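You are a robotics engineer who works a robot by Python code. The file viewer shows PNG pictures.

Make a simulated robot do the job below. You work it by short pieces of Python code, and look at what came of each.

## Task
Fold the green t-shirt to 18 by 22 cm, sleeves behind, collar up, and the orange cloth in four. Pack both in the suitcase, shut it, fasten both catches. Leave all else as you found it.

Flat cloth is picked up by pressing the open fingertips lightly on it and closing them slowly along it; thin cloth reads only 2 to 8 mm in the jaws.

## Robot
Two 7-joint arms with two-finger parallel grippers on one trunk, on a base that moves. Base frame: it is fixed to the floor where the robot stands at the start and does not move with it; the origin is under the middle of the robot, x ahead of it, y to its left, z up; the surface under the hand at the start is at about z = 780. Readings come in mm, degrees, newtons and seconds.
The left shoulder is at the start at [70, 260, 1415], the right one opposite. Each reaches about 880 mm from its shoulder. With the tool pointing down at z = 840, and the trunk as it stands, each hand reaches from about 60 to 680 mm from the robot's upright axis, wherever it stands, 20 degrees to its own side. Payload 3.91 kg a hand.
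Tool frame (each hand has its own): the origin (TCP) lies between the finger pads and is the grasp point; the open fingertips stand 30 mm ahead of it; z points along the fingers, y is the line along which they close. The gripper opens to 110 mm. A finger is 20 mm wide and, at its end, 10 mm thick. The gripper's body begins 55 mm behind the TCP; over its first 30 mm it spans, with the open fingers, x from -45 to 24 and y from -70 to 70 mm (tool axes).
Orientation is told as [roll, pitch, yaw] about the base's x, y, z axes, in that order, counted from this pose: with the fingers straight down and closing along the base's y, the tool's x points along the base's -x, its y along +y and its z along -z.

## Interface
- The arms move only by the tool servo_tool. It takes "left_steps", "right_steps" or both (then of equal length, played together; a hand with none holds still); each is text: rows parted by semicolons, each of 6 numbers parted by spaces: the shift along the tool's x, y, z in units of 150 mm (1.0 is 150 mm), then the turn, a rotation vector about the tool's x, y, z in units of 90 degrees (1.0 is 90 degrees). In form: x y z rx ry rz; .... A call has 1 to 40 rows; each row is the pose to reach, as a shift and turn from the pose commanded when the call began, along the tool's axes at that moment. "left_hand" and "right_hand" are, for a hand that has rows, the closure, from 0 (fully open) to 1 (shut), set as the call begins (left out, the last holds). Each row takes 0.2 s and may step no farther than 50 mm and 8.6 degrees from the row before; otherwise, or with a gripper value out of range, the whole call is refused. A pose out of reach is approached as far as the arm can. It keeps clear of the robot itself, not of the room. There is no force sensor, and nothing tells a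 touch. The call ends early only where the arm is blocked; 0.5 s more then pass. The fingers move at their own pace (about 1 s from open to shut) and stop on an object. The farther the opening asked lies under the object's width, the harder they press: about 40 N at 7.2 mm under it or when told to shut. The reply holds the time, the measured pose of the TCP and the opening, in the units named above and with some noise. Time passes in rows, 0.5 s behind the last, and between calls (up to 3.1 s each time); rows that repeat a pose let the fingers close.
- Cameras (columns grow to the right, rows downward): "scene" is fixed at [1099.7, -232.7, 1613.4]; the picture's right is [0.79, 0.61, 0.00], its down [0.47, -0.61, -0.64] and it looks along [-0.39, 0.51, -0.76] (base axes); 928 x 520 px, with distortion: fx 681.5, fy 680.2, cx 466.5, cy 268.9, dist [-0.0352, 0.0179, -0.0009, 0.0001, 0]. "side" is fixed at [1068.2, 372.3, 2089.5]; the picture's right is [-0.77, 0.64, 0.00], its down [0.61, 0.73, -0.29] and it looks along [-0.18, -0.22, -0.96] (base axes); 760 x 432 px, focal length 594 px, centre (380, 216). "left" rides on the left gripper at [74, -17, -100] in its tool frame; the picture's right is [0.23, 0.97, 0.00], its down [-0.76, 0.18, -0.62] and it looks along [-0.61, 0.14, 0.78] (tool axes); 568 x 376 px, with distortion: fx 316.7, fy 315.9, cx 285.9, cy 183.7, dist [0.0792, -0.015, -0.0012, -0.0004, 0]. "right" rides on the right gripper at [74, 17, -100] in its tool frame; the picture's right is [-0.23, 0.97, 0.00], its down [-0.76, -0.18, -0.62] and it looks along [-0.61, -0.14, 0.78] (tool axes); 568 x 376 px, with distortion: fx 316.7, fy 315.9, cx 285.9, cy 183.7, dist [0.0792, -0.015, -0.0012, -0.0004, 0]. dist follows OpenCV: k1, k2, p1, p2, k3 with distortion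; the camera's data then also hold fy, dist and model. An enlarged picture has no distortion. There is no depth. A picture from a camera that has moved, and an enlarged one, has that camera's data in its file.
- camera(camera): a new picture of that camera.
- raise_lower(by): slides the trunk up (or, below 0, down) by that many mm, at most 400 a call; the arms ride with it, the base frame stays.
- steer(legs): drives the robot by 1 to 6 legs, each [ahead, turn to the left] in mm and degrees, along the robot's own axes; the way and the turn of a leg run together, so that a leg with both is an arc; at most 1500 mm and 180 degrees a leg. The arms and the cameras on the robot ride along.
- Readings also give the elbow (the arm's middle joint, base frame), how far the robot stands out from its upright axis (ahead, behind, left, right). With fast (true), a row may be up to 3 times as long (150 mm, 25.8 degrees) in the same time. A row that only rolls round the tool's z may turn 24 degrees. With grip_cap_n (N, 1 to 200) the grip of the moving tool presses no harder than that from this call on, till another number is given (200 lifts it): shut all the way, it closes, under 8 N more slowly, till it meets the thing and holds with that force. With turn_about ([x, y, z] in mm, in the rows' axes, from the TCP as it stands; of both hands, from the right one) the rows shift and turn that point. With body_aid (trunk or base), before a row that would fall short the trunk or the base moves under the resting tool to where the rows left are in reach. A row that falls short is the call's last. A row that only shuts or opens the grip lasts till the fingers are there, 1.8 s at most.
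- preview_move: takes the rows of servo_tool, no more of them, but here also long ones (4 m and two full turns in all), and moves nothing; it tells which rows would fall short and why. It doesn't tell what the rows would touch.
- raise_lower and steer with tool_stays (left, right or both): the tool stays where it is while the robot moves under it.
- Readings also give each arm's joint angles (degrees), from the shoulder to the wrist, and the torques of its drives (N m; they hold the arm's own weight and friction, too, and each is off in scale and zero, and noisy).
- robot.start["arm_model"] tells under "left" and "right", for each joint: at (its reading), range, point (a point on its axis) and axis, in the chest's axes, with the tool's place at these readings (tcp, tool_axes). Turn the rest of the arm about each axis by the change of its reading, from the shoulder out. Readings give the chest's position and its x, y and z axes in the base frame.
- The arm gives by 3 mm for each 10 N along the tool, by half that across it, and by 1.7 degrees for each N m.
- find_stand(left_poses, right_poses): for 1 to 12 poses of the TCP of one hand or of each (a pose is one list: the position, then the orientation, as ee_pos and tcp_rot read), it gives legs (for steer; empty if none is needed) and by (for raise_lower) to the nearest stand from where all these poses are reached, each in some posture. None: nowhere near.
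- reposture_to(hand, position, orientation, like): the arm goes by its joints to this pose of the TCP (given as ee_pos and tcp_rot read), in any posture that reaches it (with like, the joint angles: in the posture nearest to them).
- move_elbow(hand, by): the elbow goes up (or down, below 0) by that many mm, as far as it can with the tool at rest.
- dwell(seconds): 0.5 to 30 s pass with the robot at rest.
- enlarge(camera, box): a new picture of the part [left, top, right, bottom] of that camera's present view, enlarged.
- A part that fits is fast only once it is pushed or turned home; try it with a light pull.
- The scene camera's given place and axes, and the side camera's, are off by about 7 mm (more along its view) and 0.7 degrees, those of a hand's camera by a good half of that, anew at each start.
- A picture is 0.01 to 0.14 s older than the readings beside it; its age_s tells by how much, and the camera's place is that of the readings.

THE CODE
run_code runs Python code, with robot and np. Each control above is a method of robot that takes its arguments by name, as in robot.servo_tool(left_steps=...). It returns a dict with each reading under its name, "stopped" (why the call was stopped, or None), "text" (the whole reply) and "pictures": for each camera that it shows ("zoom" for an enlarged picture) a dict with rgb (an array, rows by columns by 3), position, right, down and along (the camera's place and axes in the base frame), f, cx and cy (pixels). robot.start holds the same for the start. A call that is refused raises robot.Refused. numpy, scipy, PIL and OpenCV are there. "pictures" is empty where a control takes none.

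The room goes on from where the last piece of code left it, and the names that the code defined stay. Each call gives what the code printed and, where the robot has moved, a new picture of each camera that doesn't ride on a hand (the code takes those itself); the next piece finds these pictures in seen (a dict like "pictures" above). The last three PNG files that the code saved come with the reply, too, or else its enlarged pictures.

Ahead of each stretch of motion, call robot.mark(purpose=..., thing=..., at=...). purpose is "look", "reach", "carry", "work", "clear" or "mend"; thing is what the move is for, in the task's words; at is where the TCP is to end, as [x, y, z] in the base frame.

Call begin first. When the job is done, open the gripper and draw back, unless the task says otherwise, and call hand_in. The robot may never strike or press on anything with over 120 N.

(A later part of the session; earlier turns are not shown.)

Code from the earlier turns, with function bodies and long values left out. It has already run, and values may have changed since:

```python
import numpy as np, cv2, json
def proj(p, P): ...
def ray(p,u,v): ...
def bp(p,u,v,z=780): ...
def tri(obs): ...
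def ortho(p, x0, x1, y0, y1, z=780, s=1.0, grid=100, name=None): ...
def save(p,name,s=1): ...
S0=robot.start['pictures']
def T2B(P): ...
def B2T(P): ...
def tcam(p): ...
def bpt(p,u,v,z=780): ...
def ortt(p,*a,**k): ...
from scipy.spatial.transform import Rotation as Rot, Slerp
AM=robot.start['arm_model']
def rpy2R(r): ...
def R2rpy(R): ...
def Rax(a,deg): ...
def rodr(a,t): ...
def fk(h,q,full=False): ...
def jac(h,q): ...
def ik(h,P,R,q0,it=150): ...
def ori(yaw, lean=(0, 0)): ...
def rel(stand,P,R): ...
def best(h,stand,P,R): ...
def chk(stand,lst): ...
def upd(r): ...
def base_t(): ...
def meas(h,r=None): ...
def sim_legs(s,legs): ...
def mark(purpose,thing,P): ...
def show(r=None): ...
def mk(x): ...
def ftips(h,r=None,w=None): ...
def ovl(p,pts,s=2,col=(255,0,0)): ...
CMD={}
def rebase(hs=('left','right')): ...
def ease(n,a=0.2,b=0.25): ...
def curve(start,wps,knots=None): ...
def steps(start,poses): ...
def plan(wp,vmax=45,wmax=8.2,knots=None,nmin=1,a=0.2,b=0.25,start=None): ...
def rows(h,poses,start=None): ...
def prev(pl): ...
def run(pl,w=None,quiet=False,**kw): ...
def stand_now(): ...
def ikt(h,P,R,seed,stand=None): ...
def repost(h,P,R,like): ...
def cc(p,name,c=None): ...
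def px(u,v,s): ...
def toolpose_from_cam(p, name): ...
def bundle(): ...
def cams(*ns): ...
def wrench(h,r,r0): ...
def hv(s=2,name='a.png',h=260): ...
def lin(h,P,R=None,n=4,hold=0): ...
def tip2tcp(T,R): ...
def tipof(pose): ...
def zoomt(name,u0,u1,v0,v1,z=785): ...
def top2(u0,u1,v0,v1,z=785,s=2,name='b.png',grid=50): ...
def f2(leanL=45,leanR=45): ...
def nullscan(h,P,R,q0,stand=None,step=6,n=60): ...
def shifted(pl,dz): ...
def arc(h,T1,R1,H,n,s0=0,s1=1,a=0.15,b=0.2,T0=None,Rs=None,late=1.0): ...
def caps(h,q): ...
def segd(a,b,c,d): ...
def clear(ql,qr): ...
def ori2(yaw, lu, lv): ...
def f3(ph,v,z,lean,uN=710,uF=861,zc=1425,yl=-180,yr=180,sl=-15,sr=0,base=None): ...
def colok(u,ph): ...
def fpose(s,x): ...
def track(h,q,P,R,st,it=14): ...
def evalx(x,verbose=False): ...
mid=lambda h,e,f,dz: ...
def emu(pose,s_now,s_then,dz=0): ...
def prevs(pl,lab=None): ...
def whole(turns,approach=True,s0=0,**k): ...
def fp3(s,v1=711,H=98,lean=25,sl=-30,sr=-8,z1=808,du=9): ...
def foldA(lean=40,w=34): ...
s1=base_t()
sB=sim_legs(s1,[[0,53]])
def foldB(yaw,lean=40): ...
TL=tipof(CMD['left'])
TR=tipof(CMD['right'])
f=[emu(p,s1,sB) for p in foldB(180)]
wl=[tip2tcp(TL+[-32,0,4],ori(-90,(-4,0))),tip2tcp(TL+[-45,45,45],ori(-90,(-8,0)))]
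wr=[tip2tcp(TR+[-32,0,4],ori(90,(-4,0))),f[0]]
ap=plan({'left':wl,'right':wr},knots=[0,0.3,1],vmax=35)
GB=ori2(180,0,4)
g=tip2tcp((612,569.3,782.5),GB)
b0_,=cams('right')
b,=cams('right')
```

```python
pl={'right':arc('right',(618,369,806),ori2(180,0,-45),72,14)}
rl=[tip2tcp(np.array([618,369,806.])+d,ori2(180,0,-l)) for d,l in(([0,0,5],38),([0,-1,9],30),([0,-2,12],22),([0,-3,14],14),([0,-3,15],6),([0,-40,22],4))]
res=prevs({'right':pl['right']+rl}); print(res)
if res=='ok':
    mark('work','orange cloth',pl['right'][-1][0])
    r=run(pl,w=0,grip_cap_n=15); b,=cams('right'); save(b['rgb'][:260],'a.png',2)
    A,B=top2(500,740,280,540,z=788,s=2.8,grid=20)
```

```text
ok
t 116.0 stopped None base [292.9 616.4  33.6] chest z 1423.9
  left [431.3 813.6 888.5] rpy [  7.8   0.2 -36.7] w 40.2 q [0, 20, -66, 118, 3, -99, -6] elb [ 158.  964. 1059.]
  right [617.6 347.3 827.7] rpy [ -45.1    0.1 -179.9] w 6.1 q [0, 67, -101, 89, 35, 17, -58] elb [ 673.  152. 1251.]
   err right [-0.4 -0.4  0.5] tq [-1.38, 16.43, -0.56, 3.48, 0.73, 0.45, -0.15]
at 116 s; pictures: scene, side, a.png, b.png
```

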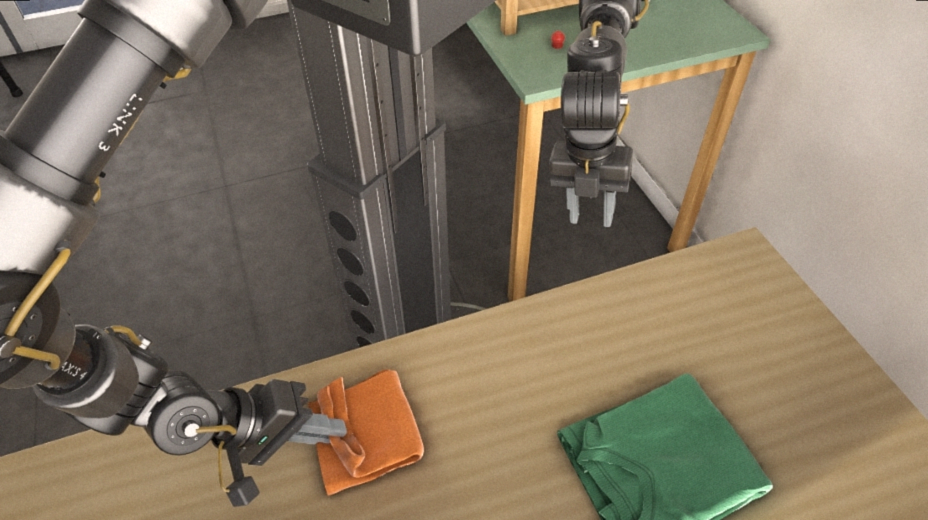

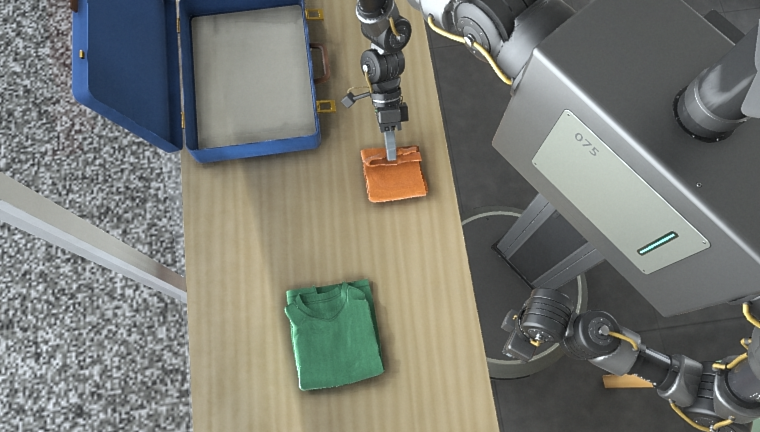

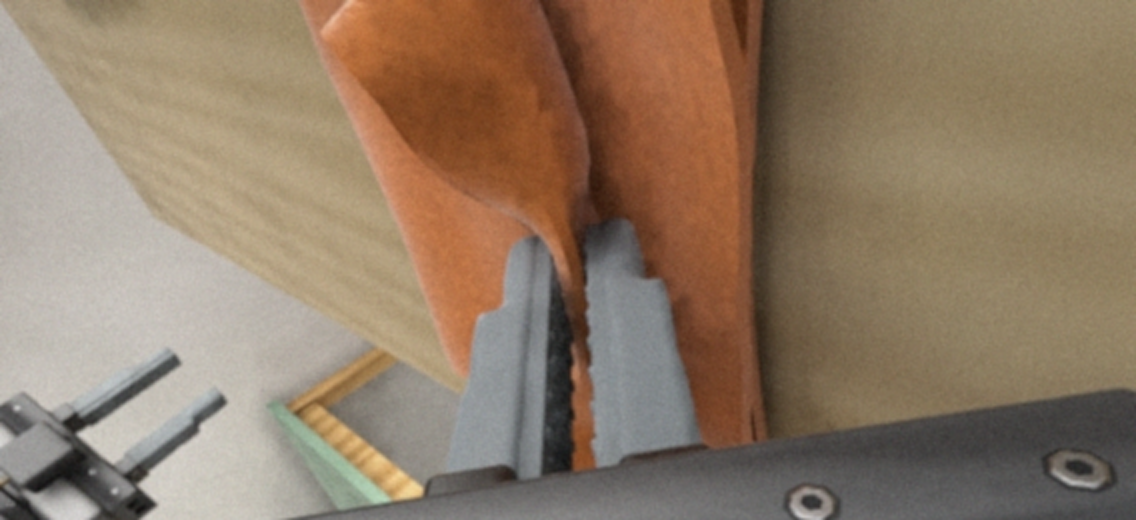

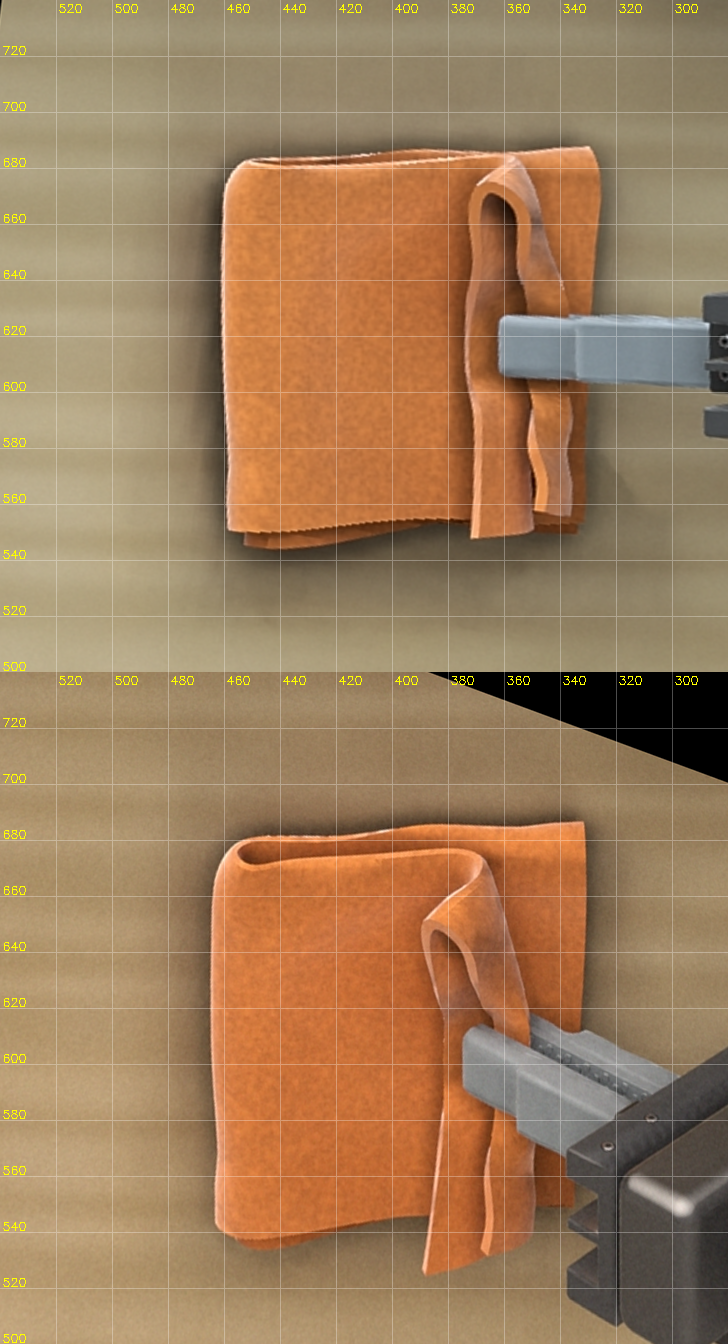

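```python
T=tipof(CMD['right'])
rl=[tip2tcp(T+d,ori2(180,0,-l)) for d,l in(([0,-1,3],44),([0,-8,7],42),([0,-20,11],38),([0,-34,16],32),([0,-46,26],25),([0,-52,42],18))]
res=prevs({'right':rl}); print(res)
if res=='ok':
    mark('clear','orange cloth',rl[-1][0])
    r=run({'right':rl},w=22); b,=cams('right'); save(b['rgb'][:260],'a.png',2)
    A,B=top2(500,740,280,540,z=788,s=2.8,grid=20)
```

```text
ok
t 117.6 stopped None base [292.9 616.4  33.6] chest z 1423.9
  left [431.3 814.1 888.4] rpy [  7.8   0.2 -36.8] w 40.2 q [0, 20, -66, 118, 3, -99, -6] elb [ 158.  965. 1059.]
  right [618.2 307.6 876.9] rpy [-18.1   0.1 179.9] w 22.1 q [7, 81, -101, 114, 15, -17, -62] elb [ 699.  133. 1332.]
   err right [ 0.2 -0.1  0.4] tq [-0.38, 15.33, -0.31, 3.54, 0.16, 0.21, -0.05]
at 118 s; pictures: scene, side, a.png, b.png
```

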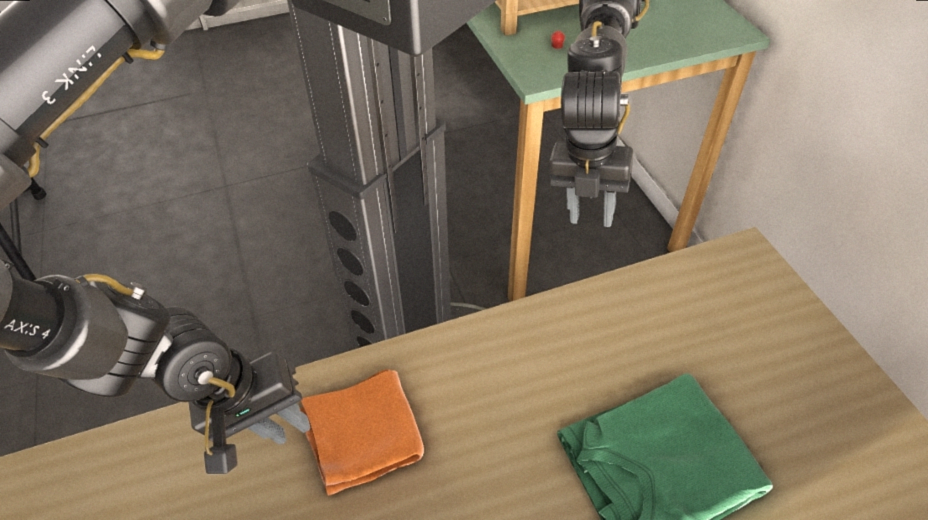

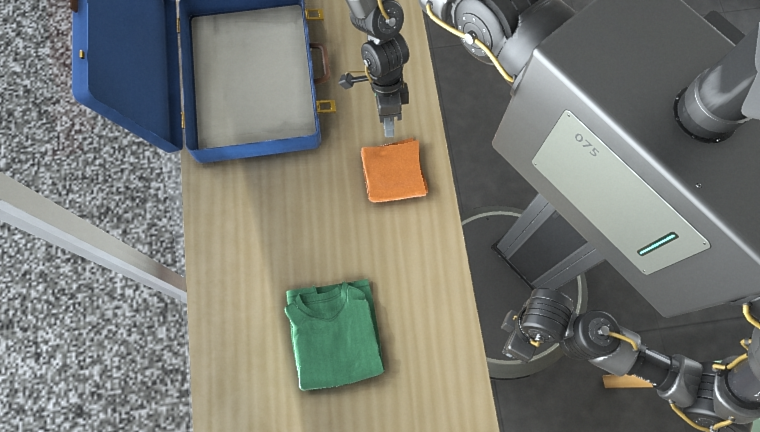

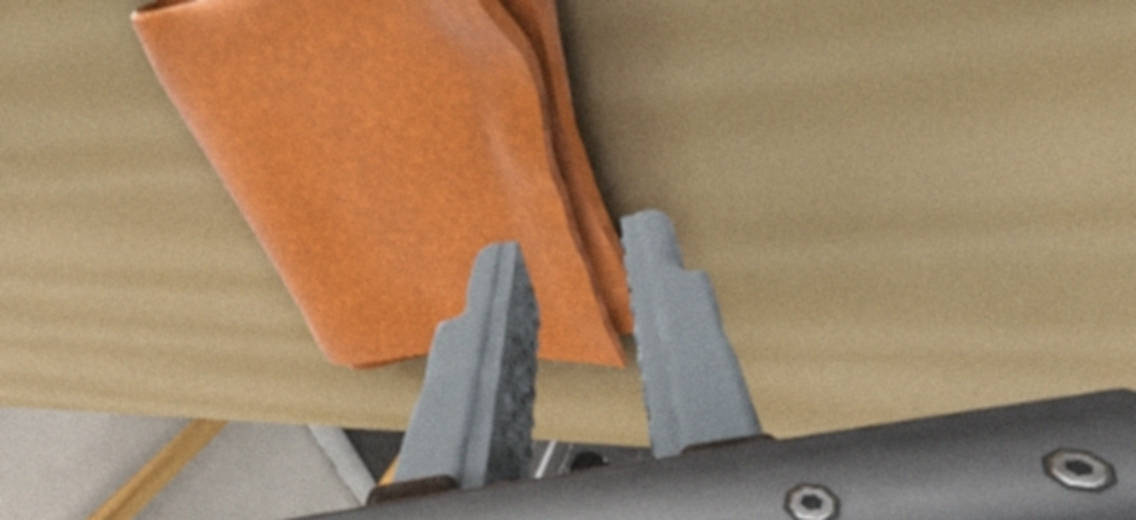

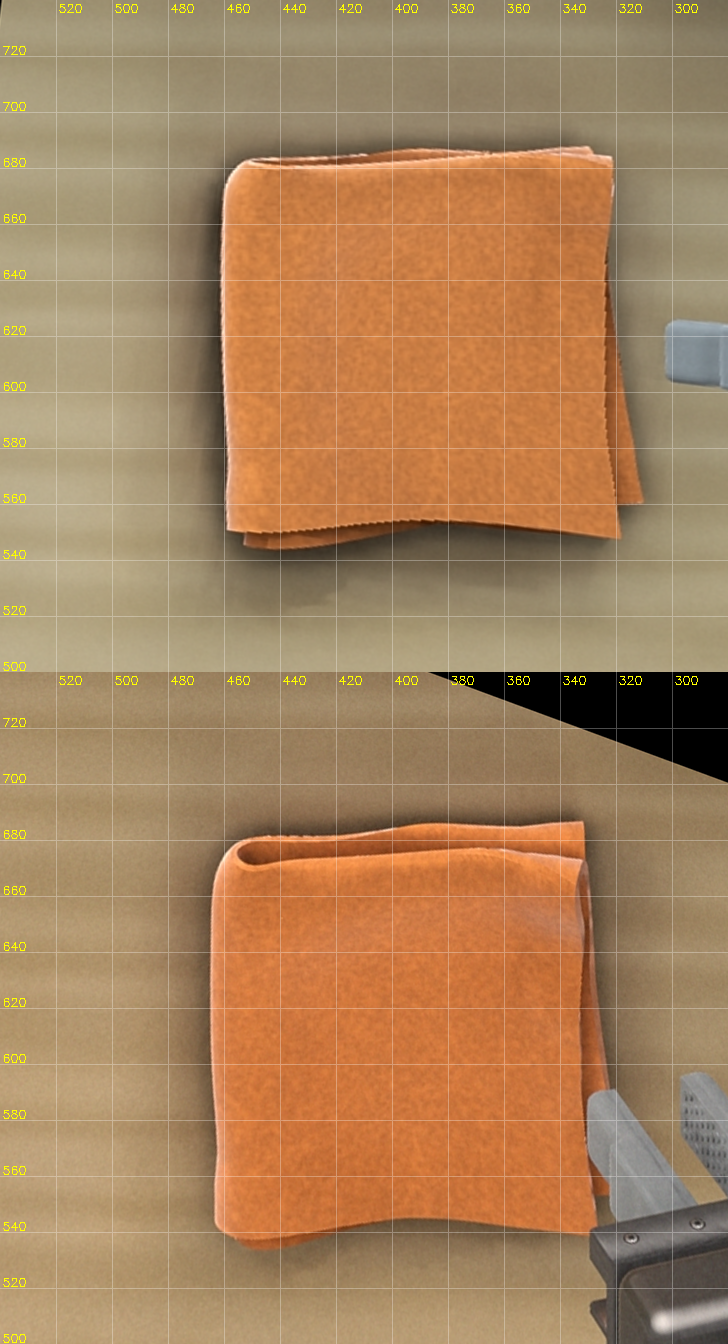

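```python
zc1=cc(robot.enlarge(camera='side',box=[160,0,350,170])['pictures']['zoom'],'side')
zc2=cc(robot.enlarge(camera='side',box=[55,0,215,160])['pictures']['zoom'],'side')
save(zc1,'a.png',2); save(zc2,'b.png',2)
a,b=cams('left','right'); save(np.vstack([a['rgb'],b['rgb']]),'c.png',1.5)
print({k:v for k,v in zc1.items() if k!='rgb'})
```

```text
{'position': array([1068.09793024,  371.97257938, 2090.08091956]), 'right': array([-0.77508757,  0.63184311, -0.00167376]), 'down': array([ 0.6057487 ,  0.74231422, -0.28640848]), 'along': array([-0.17967687, -0.22304247, -0.95810553]), 'f': 1508.1, 'cx': 697.6, 'cy': 548.9, 'age_s': 0.04}
at 118 s; pictures: a.png, b.png, c.png
```

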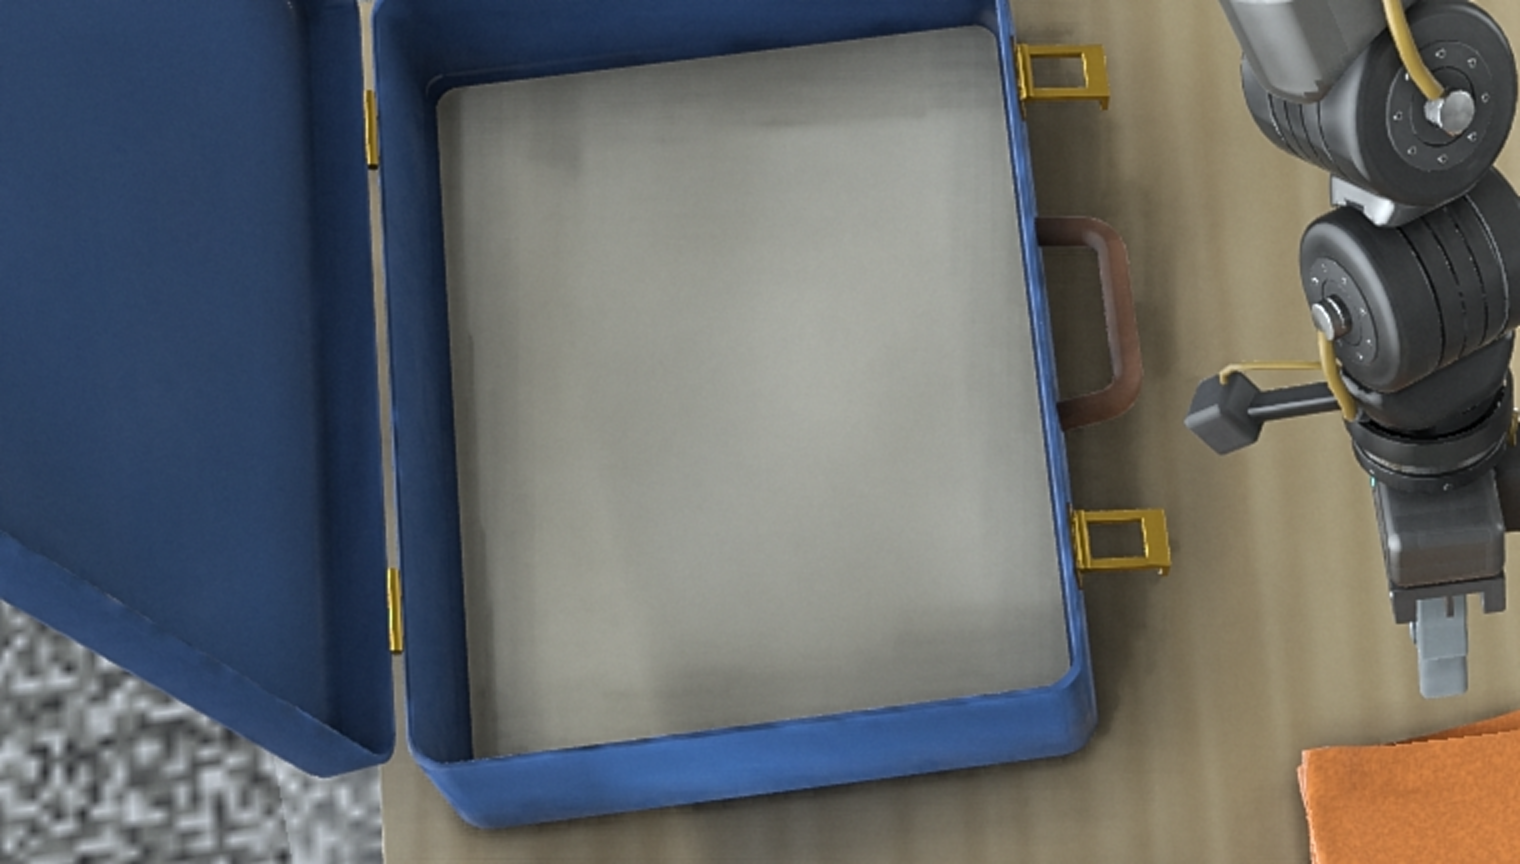

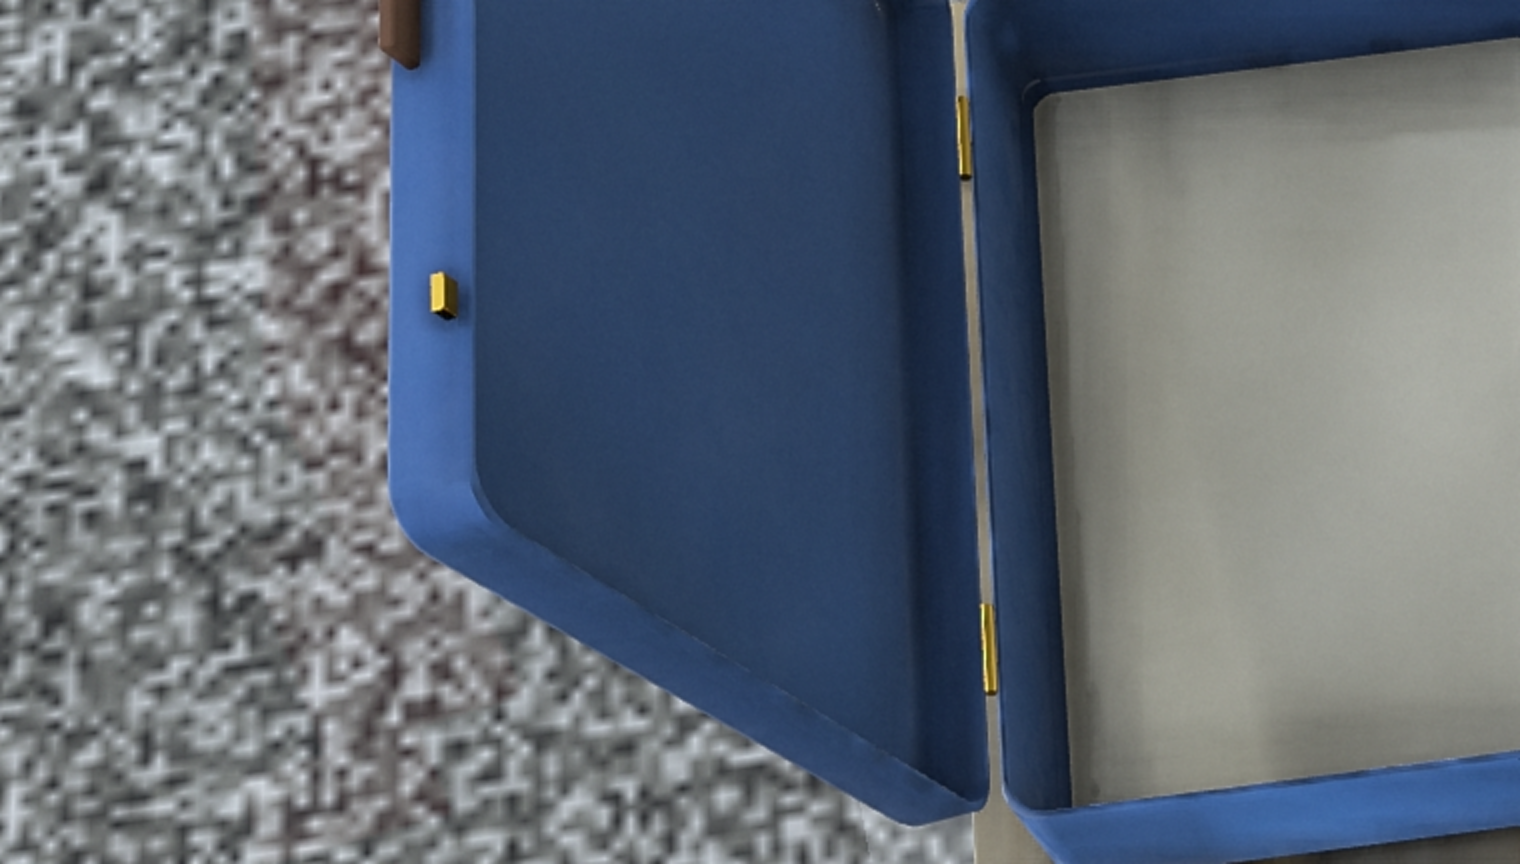

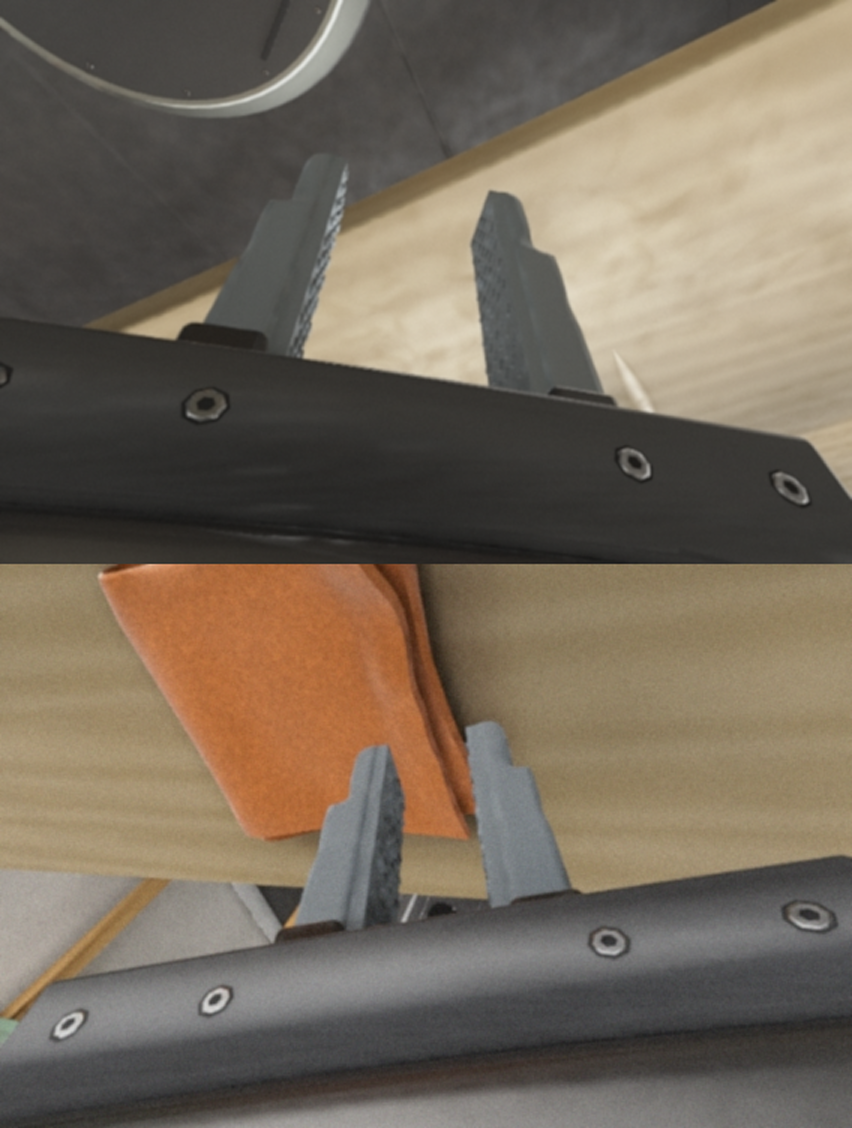

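```python
def onplane(p,uv,ax,val):
    q=tcam(p); d=ray(q,*uv); t=(val-q['position'][ax])/d[ax]; return (q['position']+t*d).round(1)
P=lambda u,v:px(u,v,2)
print('left wall foot',[onplane(zc1,P(*x),2,782) for x in((520,823),(1040,757))])
print('floor right edge',[onplane(zc1,P(*x),2,786) for x in((480,86),(950,27))],'floor far edge',[onplane(zc1,P(*x),2,786) for x in((438,120),(472,750))])
vL=onplane(zc1,P(520,823),2,782)[1]
print('left rim',[onplane(zc1,P(*x),1,vL) for x in((470,763),(1030,693))])
for z in(850,855,860,865):
    print(z,'near rim out',[onplane(zc1,P(*x),2,z) for x in((1013,20),(1081,640))],'far rim out',[onplane(zc1,P(*x),2,z) for x in((374,30),(406,730))],'hinge',[onplane(zc1,P(*x),2,z) for x in((370,90),(373,168),(393,568),(397,652))])
print('near foot',onplane(zc1,P(1097,700),2,782))
for z in(830,840,850):
    print(z,'catchL',[onplane(zc1,P(*x),2,z) for x in((1075,511),(1163,509),(1169,566),(1080,568))],'catchR',[onplane(zc1,P(*x),2,z) for x in((1018,45),(1102,44),(1108,97),(1022,98))])
print('handle',[onplane(zc1,P(*x),2,820) for x in((1038,217),(1128,240),(1143,390),(1062,428))])
print('lid side rim',[onplane(zc2,P(*x),1,vL) for x in((965,797),(700,640),(510,525))],'lid side back',[onplane(zc2,P(*x),1,vL) for x in((895,822),(420,550))])
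```

```text
left wall foot [array([1049.8,  309.3,  782. ]), array([806.5, 306.7, 782. ])]
floor right edge [array([1051.8,  -89.4,  786. ]), array([814.8, -94.1, 786. ])] floor far edge [array([1073.4,  -72.3,  786. ]), array([1069.4,  271.5,  786. ])]
left rim [array([1051.8,  309.3,  853.7]), array([802.3, 309.3, 858.9])]
850 near rim out [array([779.3, -46.3, 850. ]), array([777.9, 282.2, 850. ])] far rim out [array([1084.2,  -79.5,  850. ]), array([1080.6,  288. ,  850. ])] hinge [array([1087.1,  -46.2,  850. ]), array([1086.9,   -3. ,  850. ]), array([1083.9,  207.5,  850. ]), array([1083.4,  249.4,  850. ])]
855 near rim out [array([779. , -42.6, 855. ]), array([777.6, 284.7, 855. ])] far rim out [array([1082.7,  -75.6,  855. ]), array([1079.1,  290.4,  855. ])] hinge [array([1085.6,  -42.4,  855. ]), array([1085.4,    0.5,  855. ]), array([1082.4,  210.2,  855. ]), array([1081.9,  252. ,  855. ])]
860 near rim out [array([778.7, -38.8, 860. ]), array([777.4, 287.1, 860. ])] far rim out [array([1081.2,  -71.8,  860. ]), array([1077.6,  292.8,  860. ])] hinge [array([1084.1,  -38.7,  860. ]), array([1083.9,    4.1,  860. ]), array([1080.9,  212.9,  860. ]), array([1080.4,  254.5,  860. ])]
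865 near rim out [array([778.4, -35.1, 865. ]), array([777.1, 289.5, 865. ])] far rim out [array([1079.7,  -67.9,  865. ]), array([1076.1,  295.2,  865. ])] hinge [array([1082.5,  -35. ,  865. ]), array([1082.3,    7.7,  865. ]), array([1079.4,  215.6,  865. ]), array([1078.8,  257.1,  865. ])]
near foot [777.2 281.1 782. ]
830 catchL [array([775.6, 207.2, 830. ]), array([735. , 211.3, 830. ]), array([735.3, 240.6, 830. ]), array([776. , 236.4, 830. ])] catchR [array([779.2, -46.8, 830. ]), array([738.6, -42.2, 830. ]), array([738.6, -12. , 830. ]), array([780. , -16.7, 830. ])]
840 catchL [array([775. , 212.5, 840. ]), array([734.8, 216.6, 840. ]), array([735.1, 245.7, 840. ]), array([775.5, 241.6, 840. ])] catchR [array([778.7, -39.4, 840. ]), array([738.4, -34.9, 840. ]), array([738.4,  -5. , 840. ]), array([779.4,  -9.6, 840. ])]
850 catchL [array([774.5, 217.9, 850. ]), array([734.6, 221.9, 850. ]), array([734.9, 250.8, 850. ]), array([775. , 246.7, 850. ])] catchR [array([778.1, -32.1, 850. ]), array([738.1, -27.5, 850. ]), array([738.2,   2.1, 850. ]), array([778.9,  -2.5, 850. ])]
handle [array([778.9,  43.3, 820. ]), array([737.1,  61.3, 820. ]), array([738.2, 142.7, 820. ]), array([778.1, 157.9, 820. ])]
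lid side rim [array([1087. ,  309.3,  878.4]), array([1131.6,  309.3, 1034.6]), array([1157.1,  309.3, 1127.6])] lid side back [array([1121. ,  309.3,  862.3]), array([1191.4,  309.3, 1118.2])]
at 118 s; pictures: none, as the robot has not moved
```

```python
save(ortt(cc(S0['right'],'right'),350,1000,-400,500,z=780,s=1,grid=100),'a.png')
def pair(c,th,lam,sl,sr,sep=124,skew=0):
    Z=Rax([0,0,1],th); c=np.array(c,float)
    return {'left':tip2tcp(c+Z@[-sep/2,-skew/2,0],Z@ori2(0,sl,lam)),'right':tip2tcp(c+Z@[sep/2,skew/2,0],Z@ori2(180,sr,lam))}
def rob(s,x,y,z):
    p=Rax([0,0,1],s[2])@[x,y,0]; return np.array([s[0]+p[0],s[1]+p[1],z])
def pickseq(s):
    c0=np.array([790,843,788.]); ce=rob(s,450,0,1105); the=s[2]-90
    keys=[(c0+[0,0,45],0,12,-20,-6),(c0,0,12,-20,-6),(c0+[-3,-12,60],0,5,-20,-6),(c0+[-12,-35,140],-3,-8,-20,-5),
          (c0*0.6+ce*0.4+[0,-10,105],the*0.3,-24,-18,-1),(c0*0.25+ce*0.75+[0,0,55],the*0.7,-36,-14,6),(ce,the,-45,-10,10)]
    return [pair(*k) for k in keys]
def placeseq(vc=200):
    keys=[((850,vc,1105),-45),((810,vc,1030),-35),((850,vc,965),-25),((920,vc,890),-14),((975,vc,830),-5),((1005,vc,803),0)]
    return [pair(c,-90,l,-10,10) for c,l in keys]
s1=base_t()
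for d,dz in((0,0),(70,0),(0,-50),(60,-30)):
  for sP,dzP in (((430,200,0),-40),):
    s2=sim_legs(s1,[[d,0]]); ks=pickseq(s2); kp=placeseq()
    seq={h:[emu(k[h],s1,s2,dz) for k in ks]+[emu(k[h],s1,sP,dzP) for k in kp] for h in CMD}
    ap=plan({h:[mid(h,seq[h][0],0.5,25),seq[h][0]] for h in seq})
    print(d,dz,len(ap['left']),prevs({h:ap[h][1::2]+seq[h] for h in seq},['a']*len(ap['left'][1::2])+['k%d'%i for i in range(7)]+['p%d'%i for i in range(6)]))
```

```text
0 0 16 [('left', ['a', 'a', 'a', 'a', 'k0', 'k1', 'k2', 'k4', 'k5', 'k6', 'p4', 'p5'], "the arm would meet the robot's b", '12.0'), ('right', ['k1', 'k6', 'p3', 'p4', 'p5'], 'the arm is stretched', '23.0')]
70 0 15 [('left', ['k4', 'k5', 'k6', 'p0', 'p4', 'p5'], "the arm would meet the robot's b", '6.0'), ('right', ['k6', 'p0', 'p1'], 'the arm would meet the other arm', '9.0')]
0 -50 16 [('left', ['a', 'a', 'a', 'k0', 'k1', 'k2', 'k3', 'k4', 'k5', 'k6', 'p3', 'p4', 'p5'], "the arm would meet the robot's b", '46.0'), ('right', ['k1', 'k6', 'p0', 'p1'], 'joint 3 at its end (1 is at the ', '42.0')]
60 -30 15 [('left', ['a', 'a', 'k0', 'k1', 'k2', 'k4', 'k5', 'k6', 'p4', 'p5'], "the arm would meet the robot's b", '34.0'), ('right', ['p0', 'p1'], 'joint 2, 4, 5, 7 at its end (1 i', '20.0')]
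at 118 s; pictures: scene, side, a.png
```

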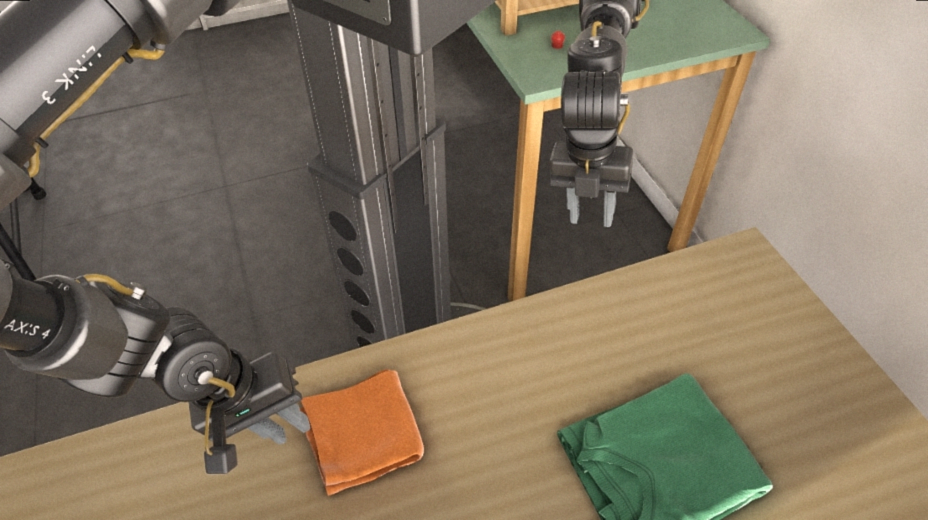

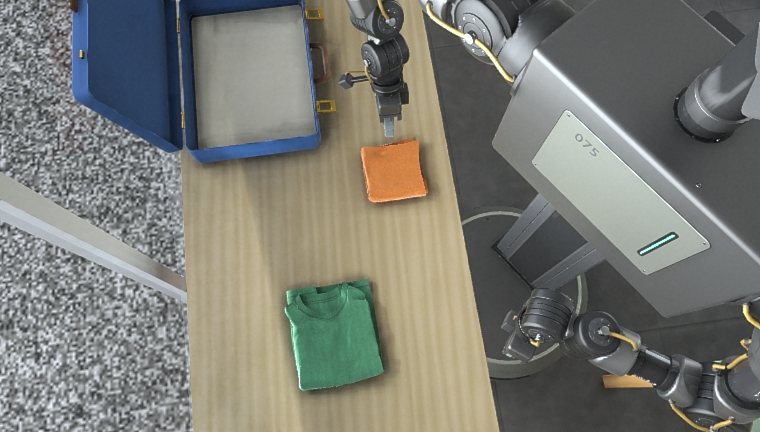

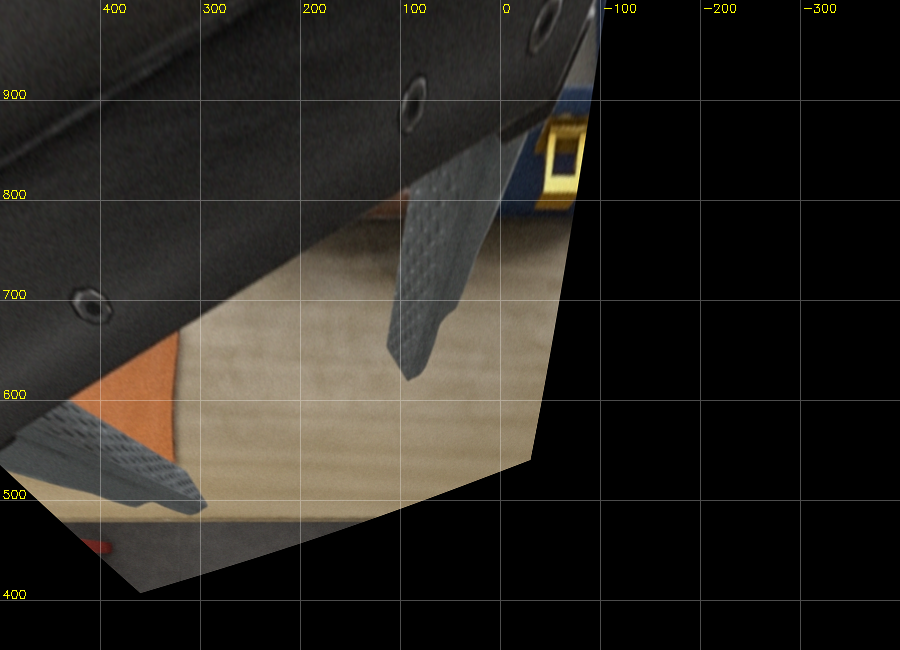

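```python
def track(h,q,P,R,st,it=14):
    rg=np.array(AM[h]['range']).copy(); rg[1,0]=-10; mid_=rg.mean(1); half=(rg[:,1]-rg[:,0])/2; p,r=rel(st,P,R); q=np.array(q,float)
    for k in range(it):
        pp,rr,J,pts=jac(h,q); J=J.copy(); J[:3]/=200
        e=np.r_[(p-pp)/200,Rot.from_matrix(r@rr.T).as_rotvec()]
        Ji=J.T@np.linalg.inv(J@J.T+3e-4*np.eye(6))
        g=np.clip(np.exp(-(q-rg[:,0])/10)-np.exp(-(rg[:,1]-q)/10),-3,3)*(0.4 if k<it-5 else 0)
        dq=Ji@e+(np.eye(7)-Ji@J)@g; m=np.abs(dq).max()
        if m>0.2: dq*=0.2/m
        q=q+np.degrees(dq)
    pp,rr,J,pts=jac(h,q)
    return q,min(np.min(half-np.abs(q-mid_)),25)-3*np.linalg.norm(p-pp)
def runmodel(seq,ql=[40,10,-90,75,-35,-40,80],qr=[50,5,-75,45,-58,-40,-20]):
    for nm,k,st in seq:
        ql,ml=track('left',ql,*k['left'],st,30); qr,mr=track('right',qr,*k['right'],st,30)
        print(nm,ql.round(),round(ml),qr.round(),round(mr),clear(ql,qr))
    return ql,qr
def pickseq(s,xe=470,ze=1090,le=-30):
    c0=np.array([790,843,788.]); ce=rob(s,xe,0,ze); the=s[2]-90
    keys=[(c0+[0,0,45],0,12,-20,-6),(c0,0,12,-20,-6),(c0+[-6,-4,60],-2,8,-22,-6),(c0*0.7+ce*0.3+[0,0,50],the*0.25,0,-22,-2),
          (c0*0.45+ce*0.55+[0,0,45],the*0.5,-10,-20,4),(c0*0.2+ce*0.8+[0,0,25],the*0.78,-20,-18,10),(ce,the,le,-15,15)]
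    return [pair(*k) for k in keys]
def placeseq(vc=200):
    keys=[((880,vc,1090),-30),((815,vc,1030),-25),((850,vc,965),-20),((920,vc,890),-14),((975,vc,830),-7),((1005,vc,803),-3)]
    return [pair(c,-90,l,-15,15) for c,l in keys]
for d,dph in((70,0),(80,4)):
    s2=sim_legs(s1,[[d,dph]])
    runmodel([('k%d'%i,k,(*s2,1424)) for i,k in enumerate(pickseq(s2))]+[('p%d'%i,k,(430,200,0,1424 if i<3 else 1370)) for i,k in enumerate(placeseq())]); print()
```

```text
k0 [ 39.  10. -82.  82. -45. -43.  97.] 20 [ 55.  -2. -79.  37. -76. -40. -22.] 8 (53, 'j6', 'j6')
k1 [ 37.   8. -84.  73. -36. -39.  89.] 18 [ 43.  -3. -49.  32. -55. -65. -57.] 7 (45, 'j6', 'j6')
k2 [ 40.  10. -82.  87. -46. -50.  98.] 20 [ 28.  -3. -19.  61. -60. -94. -67.] 7 (51, 'j6', 'j6')
k3 [ 61.  12. -97. 101. -60. -44. 118.] 22 [  20.   -5.  -23.   88.    5. -108. -114.] 5 (58, 'body', 'j5')
k4 [  81.    9. -112.  113.  -61.  -37.  125.] 19 [  21.   -1.  -30.  103.   33. -115. -118.] 0 (65, 'body', 'j5')
k5 [  92.   11. -116.  122.  -60.  -38.  114.] 21 [  21.    4.  -38.  118.   40. -115. -100.] 0 (80, 'body', 'body')
k6 [  96.   14. -118.  128.  -60.  -44.  104.] 16 [  24.   12.  -54.  128.   42. -107.  -74.] 8 (83, 'body', 'body')
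p0 [  98.   10. -120.  132.  -61.  -46.  112.] 12 [  26.   16.  -60.  132.   42. -107.  -68.] 8 (83, 'body', 'body')
p1 [  89.    5. -125.  134.  -66.  -53.  121.] 10 [  19.   20.  -68.  134.   40. -101.  -60.] 10 (83, 'body', 'body')
p2 [  73.   19. -112.  118.  -54.  -47.   84.] 25 [  7.   6. -47. 118.  52. -96. -95.] 16 (83, 'body', 'body')
p3 [  72.   20. -107.  100.  -50.  -30.   68.] 25 [  13.   -7.  -30.  100.   56.  -98. -116.] 3 (83, 'body', 'body')
p4 [  67.   14. -104.   73.  -48.  -13.   53.] 24 [ 18. -16.  -3.  78.   0. -89. -85.] -6 (83, 'body', 'body')
p5 [  65.    7. -103.   53.  -49.   -2.   44.] 17 [ 32.  -6.  -5.  52. -50. -74. -33.] 4 (83, 'body', 'body')

k0 [ 39.   6. -82.  79. -45. -43.  95.] 16 [  63.    4. -107.   55.  -72.  -18.    2.] 12 (55, 'body', 'body')
k1 [ 36.   4. -84.  70. -36. -39.  86.] 14 [  57.   -0. -107.   40.  -66.  -17.   -8.] 10 (55, 'body', 'body')
k2 [ 39.   6. -82.  85. -46. -50.  94.] 16 [  68.    8. -116.   69.  -66.  -14.   14.] 18 (58, 'body', 'body')
k3 [ 60.   9. -97. 100. -61. -44. 116.] 19 [  80.   13. -117.   87.  -61.  -10.   35.] 23 (65, 'body', 'body')
k4 [  81.    7. -112.  113.  -61.  -37.  124.] 17 [  86.   20. -114.  105.  -57.  -16.   55.] 25 (73, 'body', 'body')
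k5 [  91.   10. -116.  122.  -60.  -38.  114.] 20 [  91.   21. -113.  119.  -56.  -28.   78.] 25 (80, 'body', 'body')
k6 [  96.   14. -118.  128.  -60.  -44.  104.] 16 [  96.   13. -118.  128.  -60.  -44.  104.] 16 (83, 'body', 'body')
p0 [  98.   10. -120.  132.  -61.  -46.  112.] 12 [  98.   10. -120.  132.  -62.  -46.  112.] 12 (83, 'body', 'body')
p1 [  89.    5. -125.  134.  -66.  -53.  121.] 10 [  89.    5. -125.  134.  -66.  -53.  122.] 10 (81, 'j5', 'j5')
p2 [  73.   19. -112.  118.  -54.  -47.   84.] 25 [  73.   19. -113.  118.  -54.  -47.   84.] 25 (83, 'body', 'body')
p3 [  72.   20. -107.  100.  -50.  -30.   68.] 25 [  72.   20. -107.  100.  -50.  -30.   68.] 25 (83, 'body', 'body')
p4 [  67.   14. -104.   73.  -48.  -13.   53.] 24 [  67.   14. -104.   73.  -48.  -13.   53.] 24 (83, 'body', 'body')
p5 [  65.    7. -103.   53.  -49.   -2.   44.] 17 [  65.    7. -103.   53.  -49.   -1.   44.] 17 (83, 'body', 'body')
at 118 s; pictures: none, as the robot has not moved
```

```python
mark('reach','green t-shirt',(720,848,900))
r=upd(robot.steer(legs=[[80,4]])); rebase(); show()
k0=pair((790,843,868),0,12,-20,-6)
q=track('left',[39,6,-82,79,-45,-43,95],*k0['left'],stand_now(),30)[0]; print(q.round())
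r=repost('left',*k0['left'],q); show()
s2=base_t(); ks=pickseq(s2); kp=placeseq()
ap=plan({'left':[ks[0]['left']],'right':[mid('right',ks[0]['right'],0.55,30),ks[0]['right']]})
seq={h:[k[h] for k in ks[1:]]+[emu(k[h],s2,(430,200,0),0 if i<3 else -50) for i,k in enumerate(kp)] for h in CMD}
print(len(ap['left']),prevs({h:ap[h]+seq[h] for h in seq},['a']*len(ap['left'])+['k%d'%i for i in range(1,7)]+['p%d'%i for i in range(6)]))
```

```text
t 119.3 stopped None base [357.9 664.1  37.6] chest z 1424.0
  left [481.6 869.2 889. ] rpy [  7.9   0.1 -32.7] w 40.2 q [0, 20, -66, 118, 3, -99, -6] elb [ 199. 1001. 1059.]
  right [703.8 377.7 876.2] rpy [ -18.1    0.1 -176. ] w 22.1 q [7, 80, -101, 114, 15, -18, -62] elb [ 798.  210. 1331.]
[ 43.   6. -83.  85. -52. -44. 105.]
t 122.0 stopped None base [357.9 663.9  37.6] chest z 1423.6
  left [718.4 849.  895.4] rpy [-12.6 -19.4   4.1] w 40.2 q [43, 6, -82, 85, -53, -44, 104] elb [ 455. 1078. 1150.]
  right [705.2 378.5 876. ] rpy [ -18.    0. -176.] w 22.1 q [7, 81, -101, 114, 15, -18, -62] elb [ 798.  210. 1332.]
14 ok
at 122 s; pictures: scene, side
```

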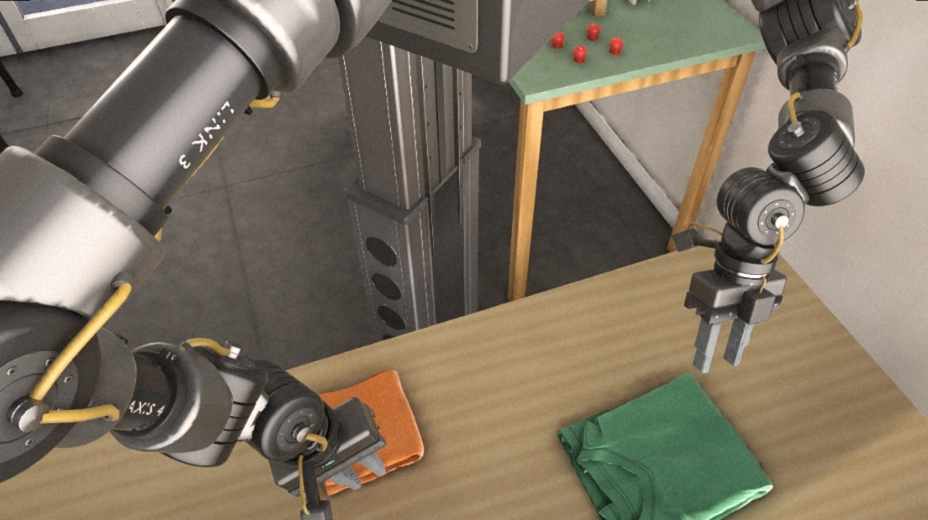

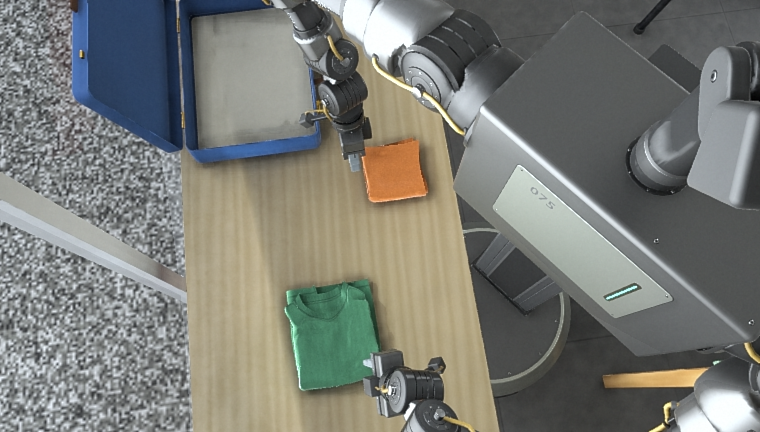

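```python
A,B=top2(670,920,610,900,z=795,s=2.5,grid=20)
mark('reach','green t-shirt',ks[0]['right'][0])
r=run(ap,w=30,grip_cap_n=20)
a,b=hv()
save(np.hstack([ortt(a,680,900,760,900,z=792,s=3.5,grid=20),ortt(b,680,900,760,900,z=792,s=3.5,grid=20)]),'c.png')
```

```text
t 125.4 stopped None base [357.8 664.   37.6] chest z 1424.0
  left [717.2 848.8 860.3] rpy [-12.9 -19.8   4.3] w 30.1 q [41, 6, -85, 79, -44, -42, 97] elb [ 446. 1070. 1139.]
  right [850.3 850.2 860.9] rpy [  12.1    5.6 -178.6] w 30.1 q [62, 4, -105, 52, -72, -18, -1] elb [ 830.  705. 1241.]
   err left [-0.6 -0.  -0.3] tq [14.28, -3.29, 4.84, 5.54, 0.53, -0.04, -0.11]
   err right [ 1.4  1.  -1.3] tq [21.05, -1.18, 4.6, 1.6, -0.42, -0.22, 0.0]
at 125 s; pictures: scene, side, b.png, a.png, c.png
```

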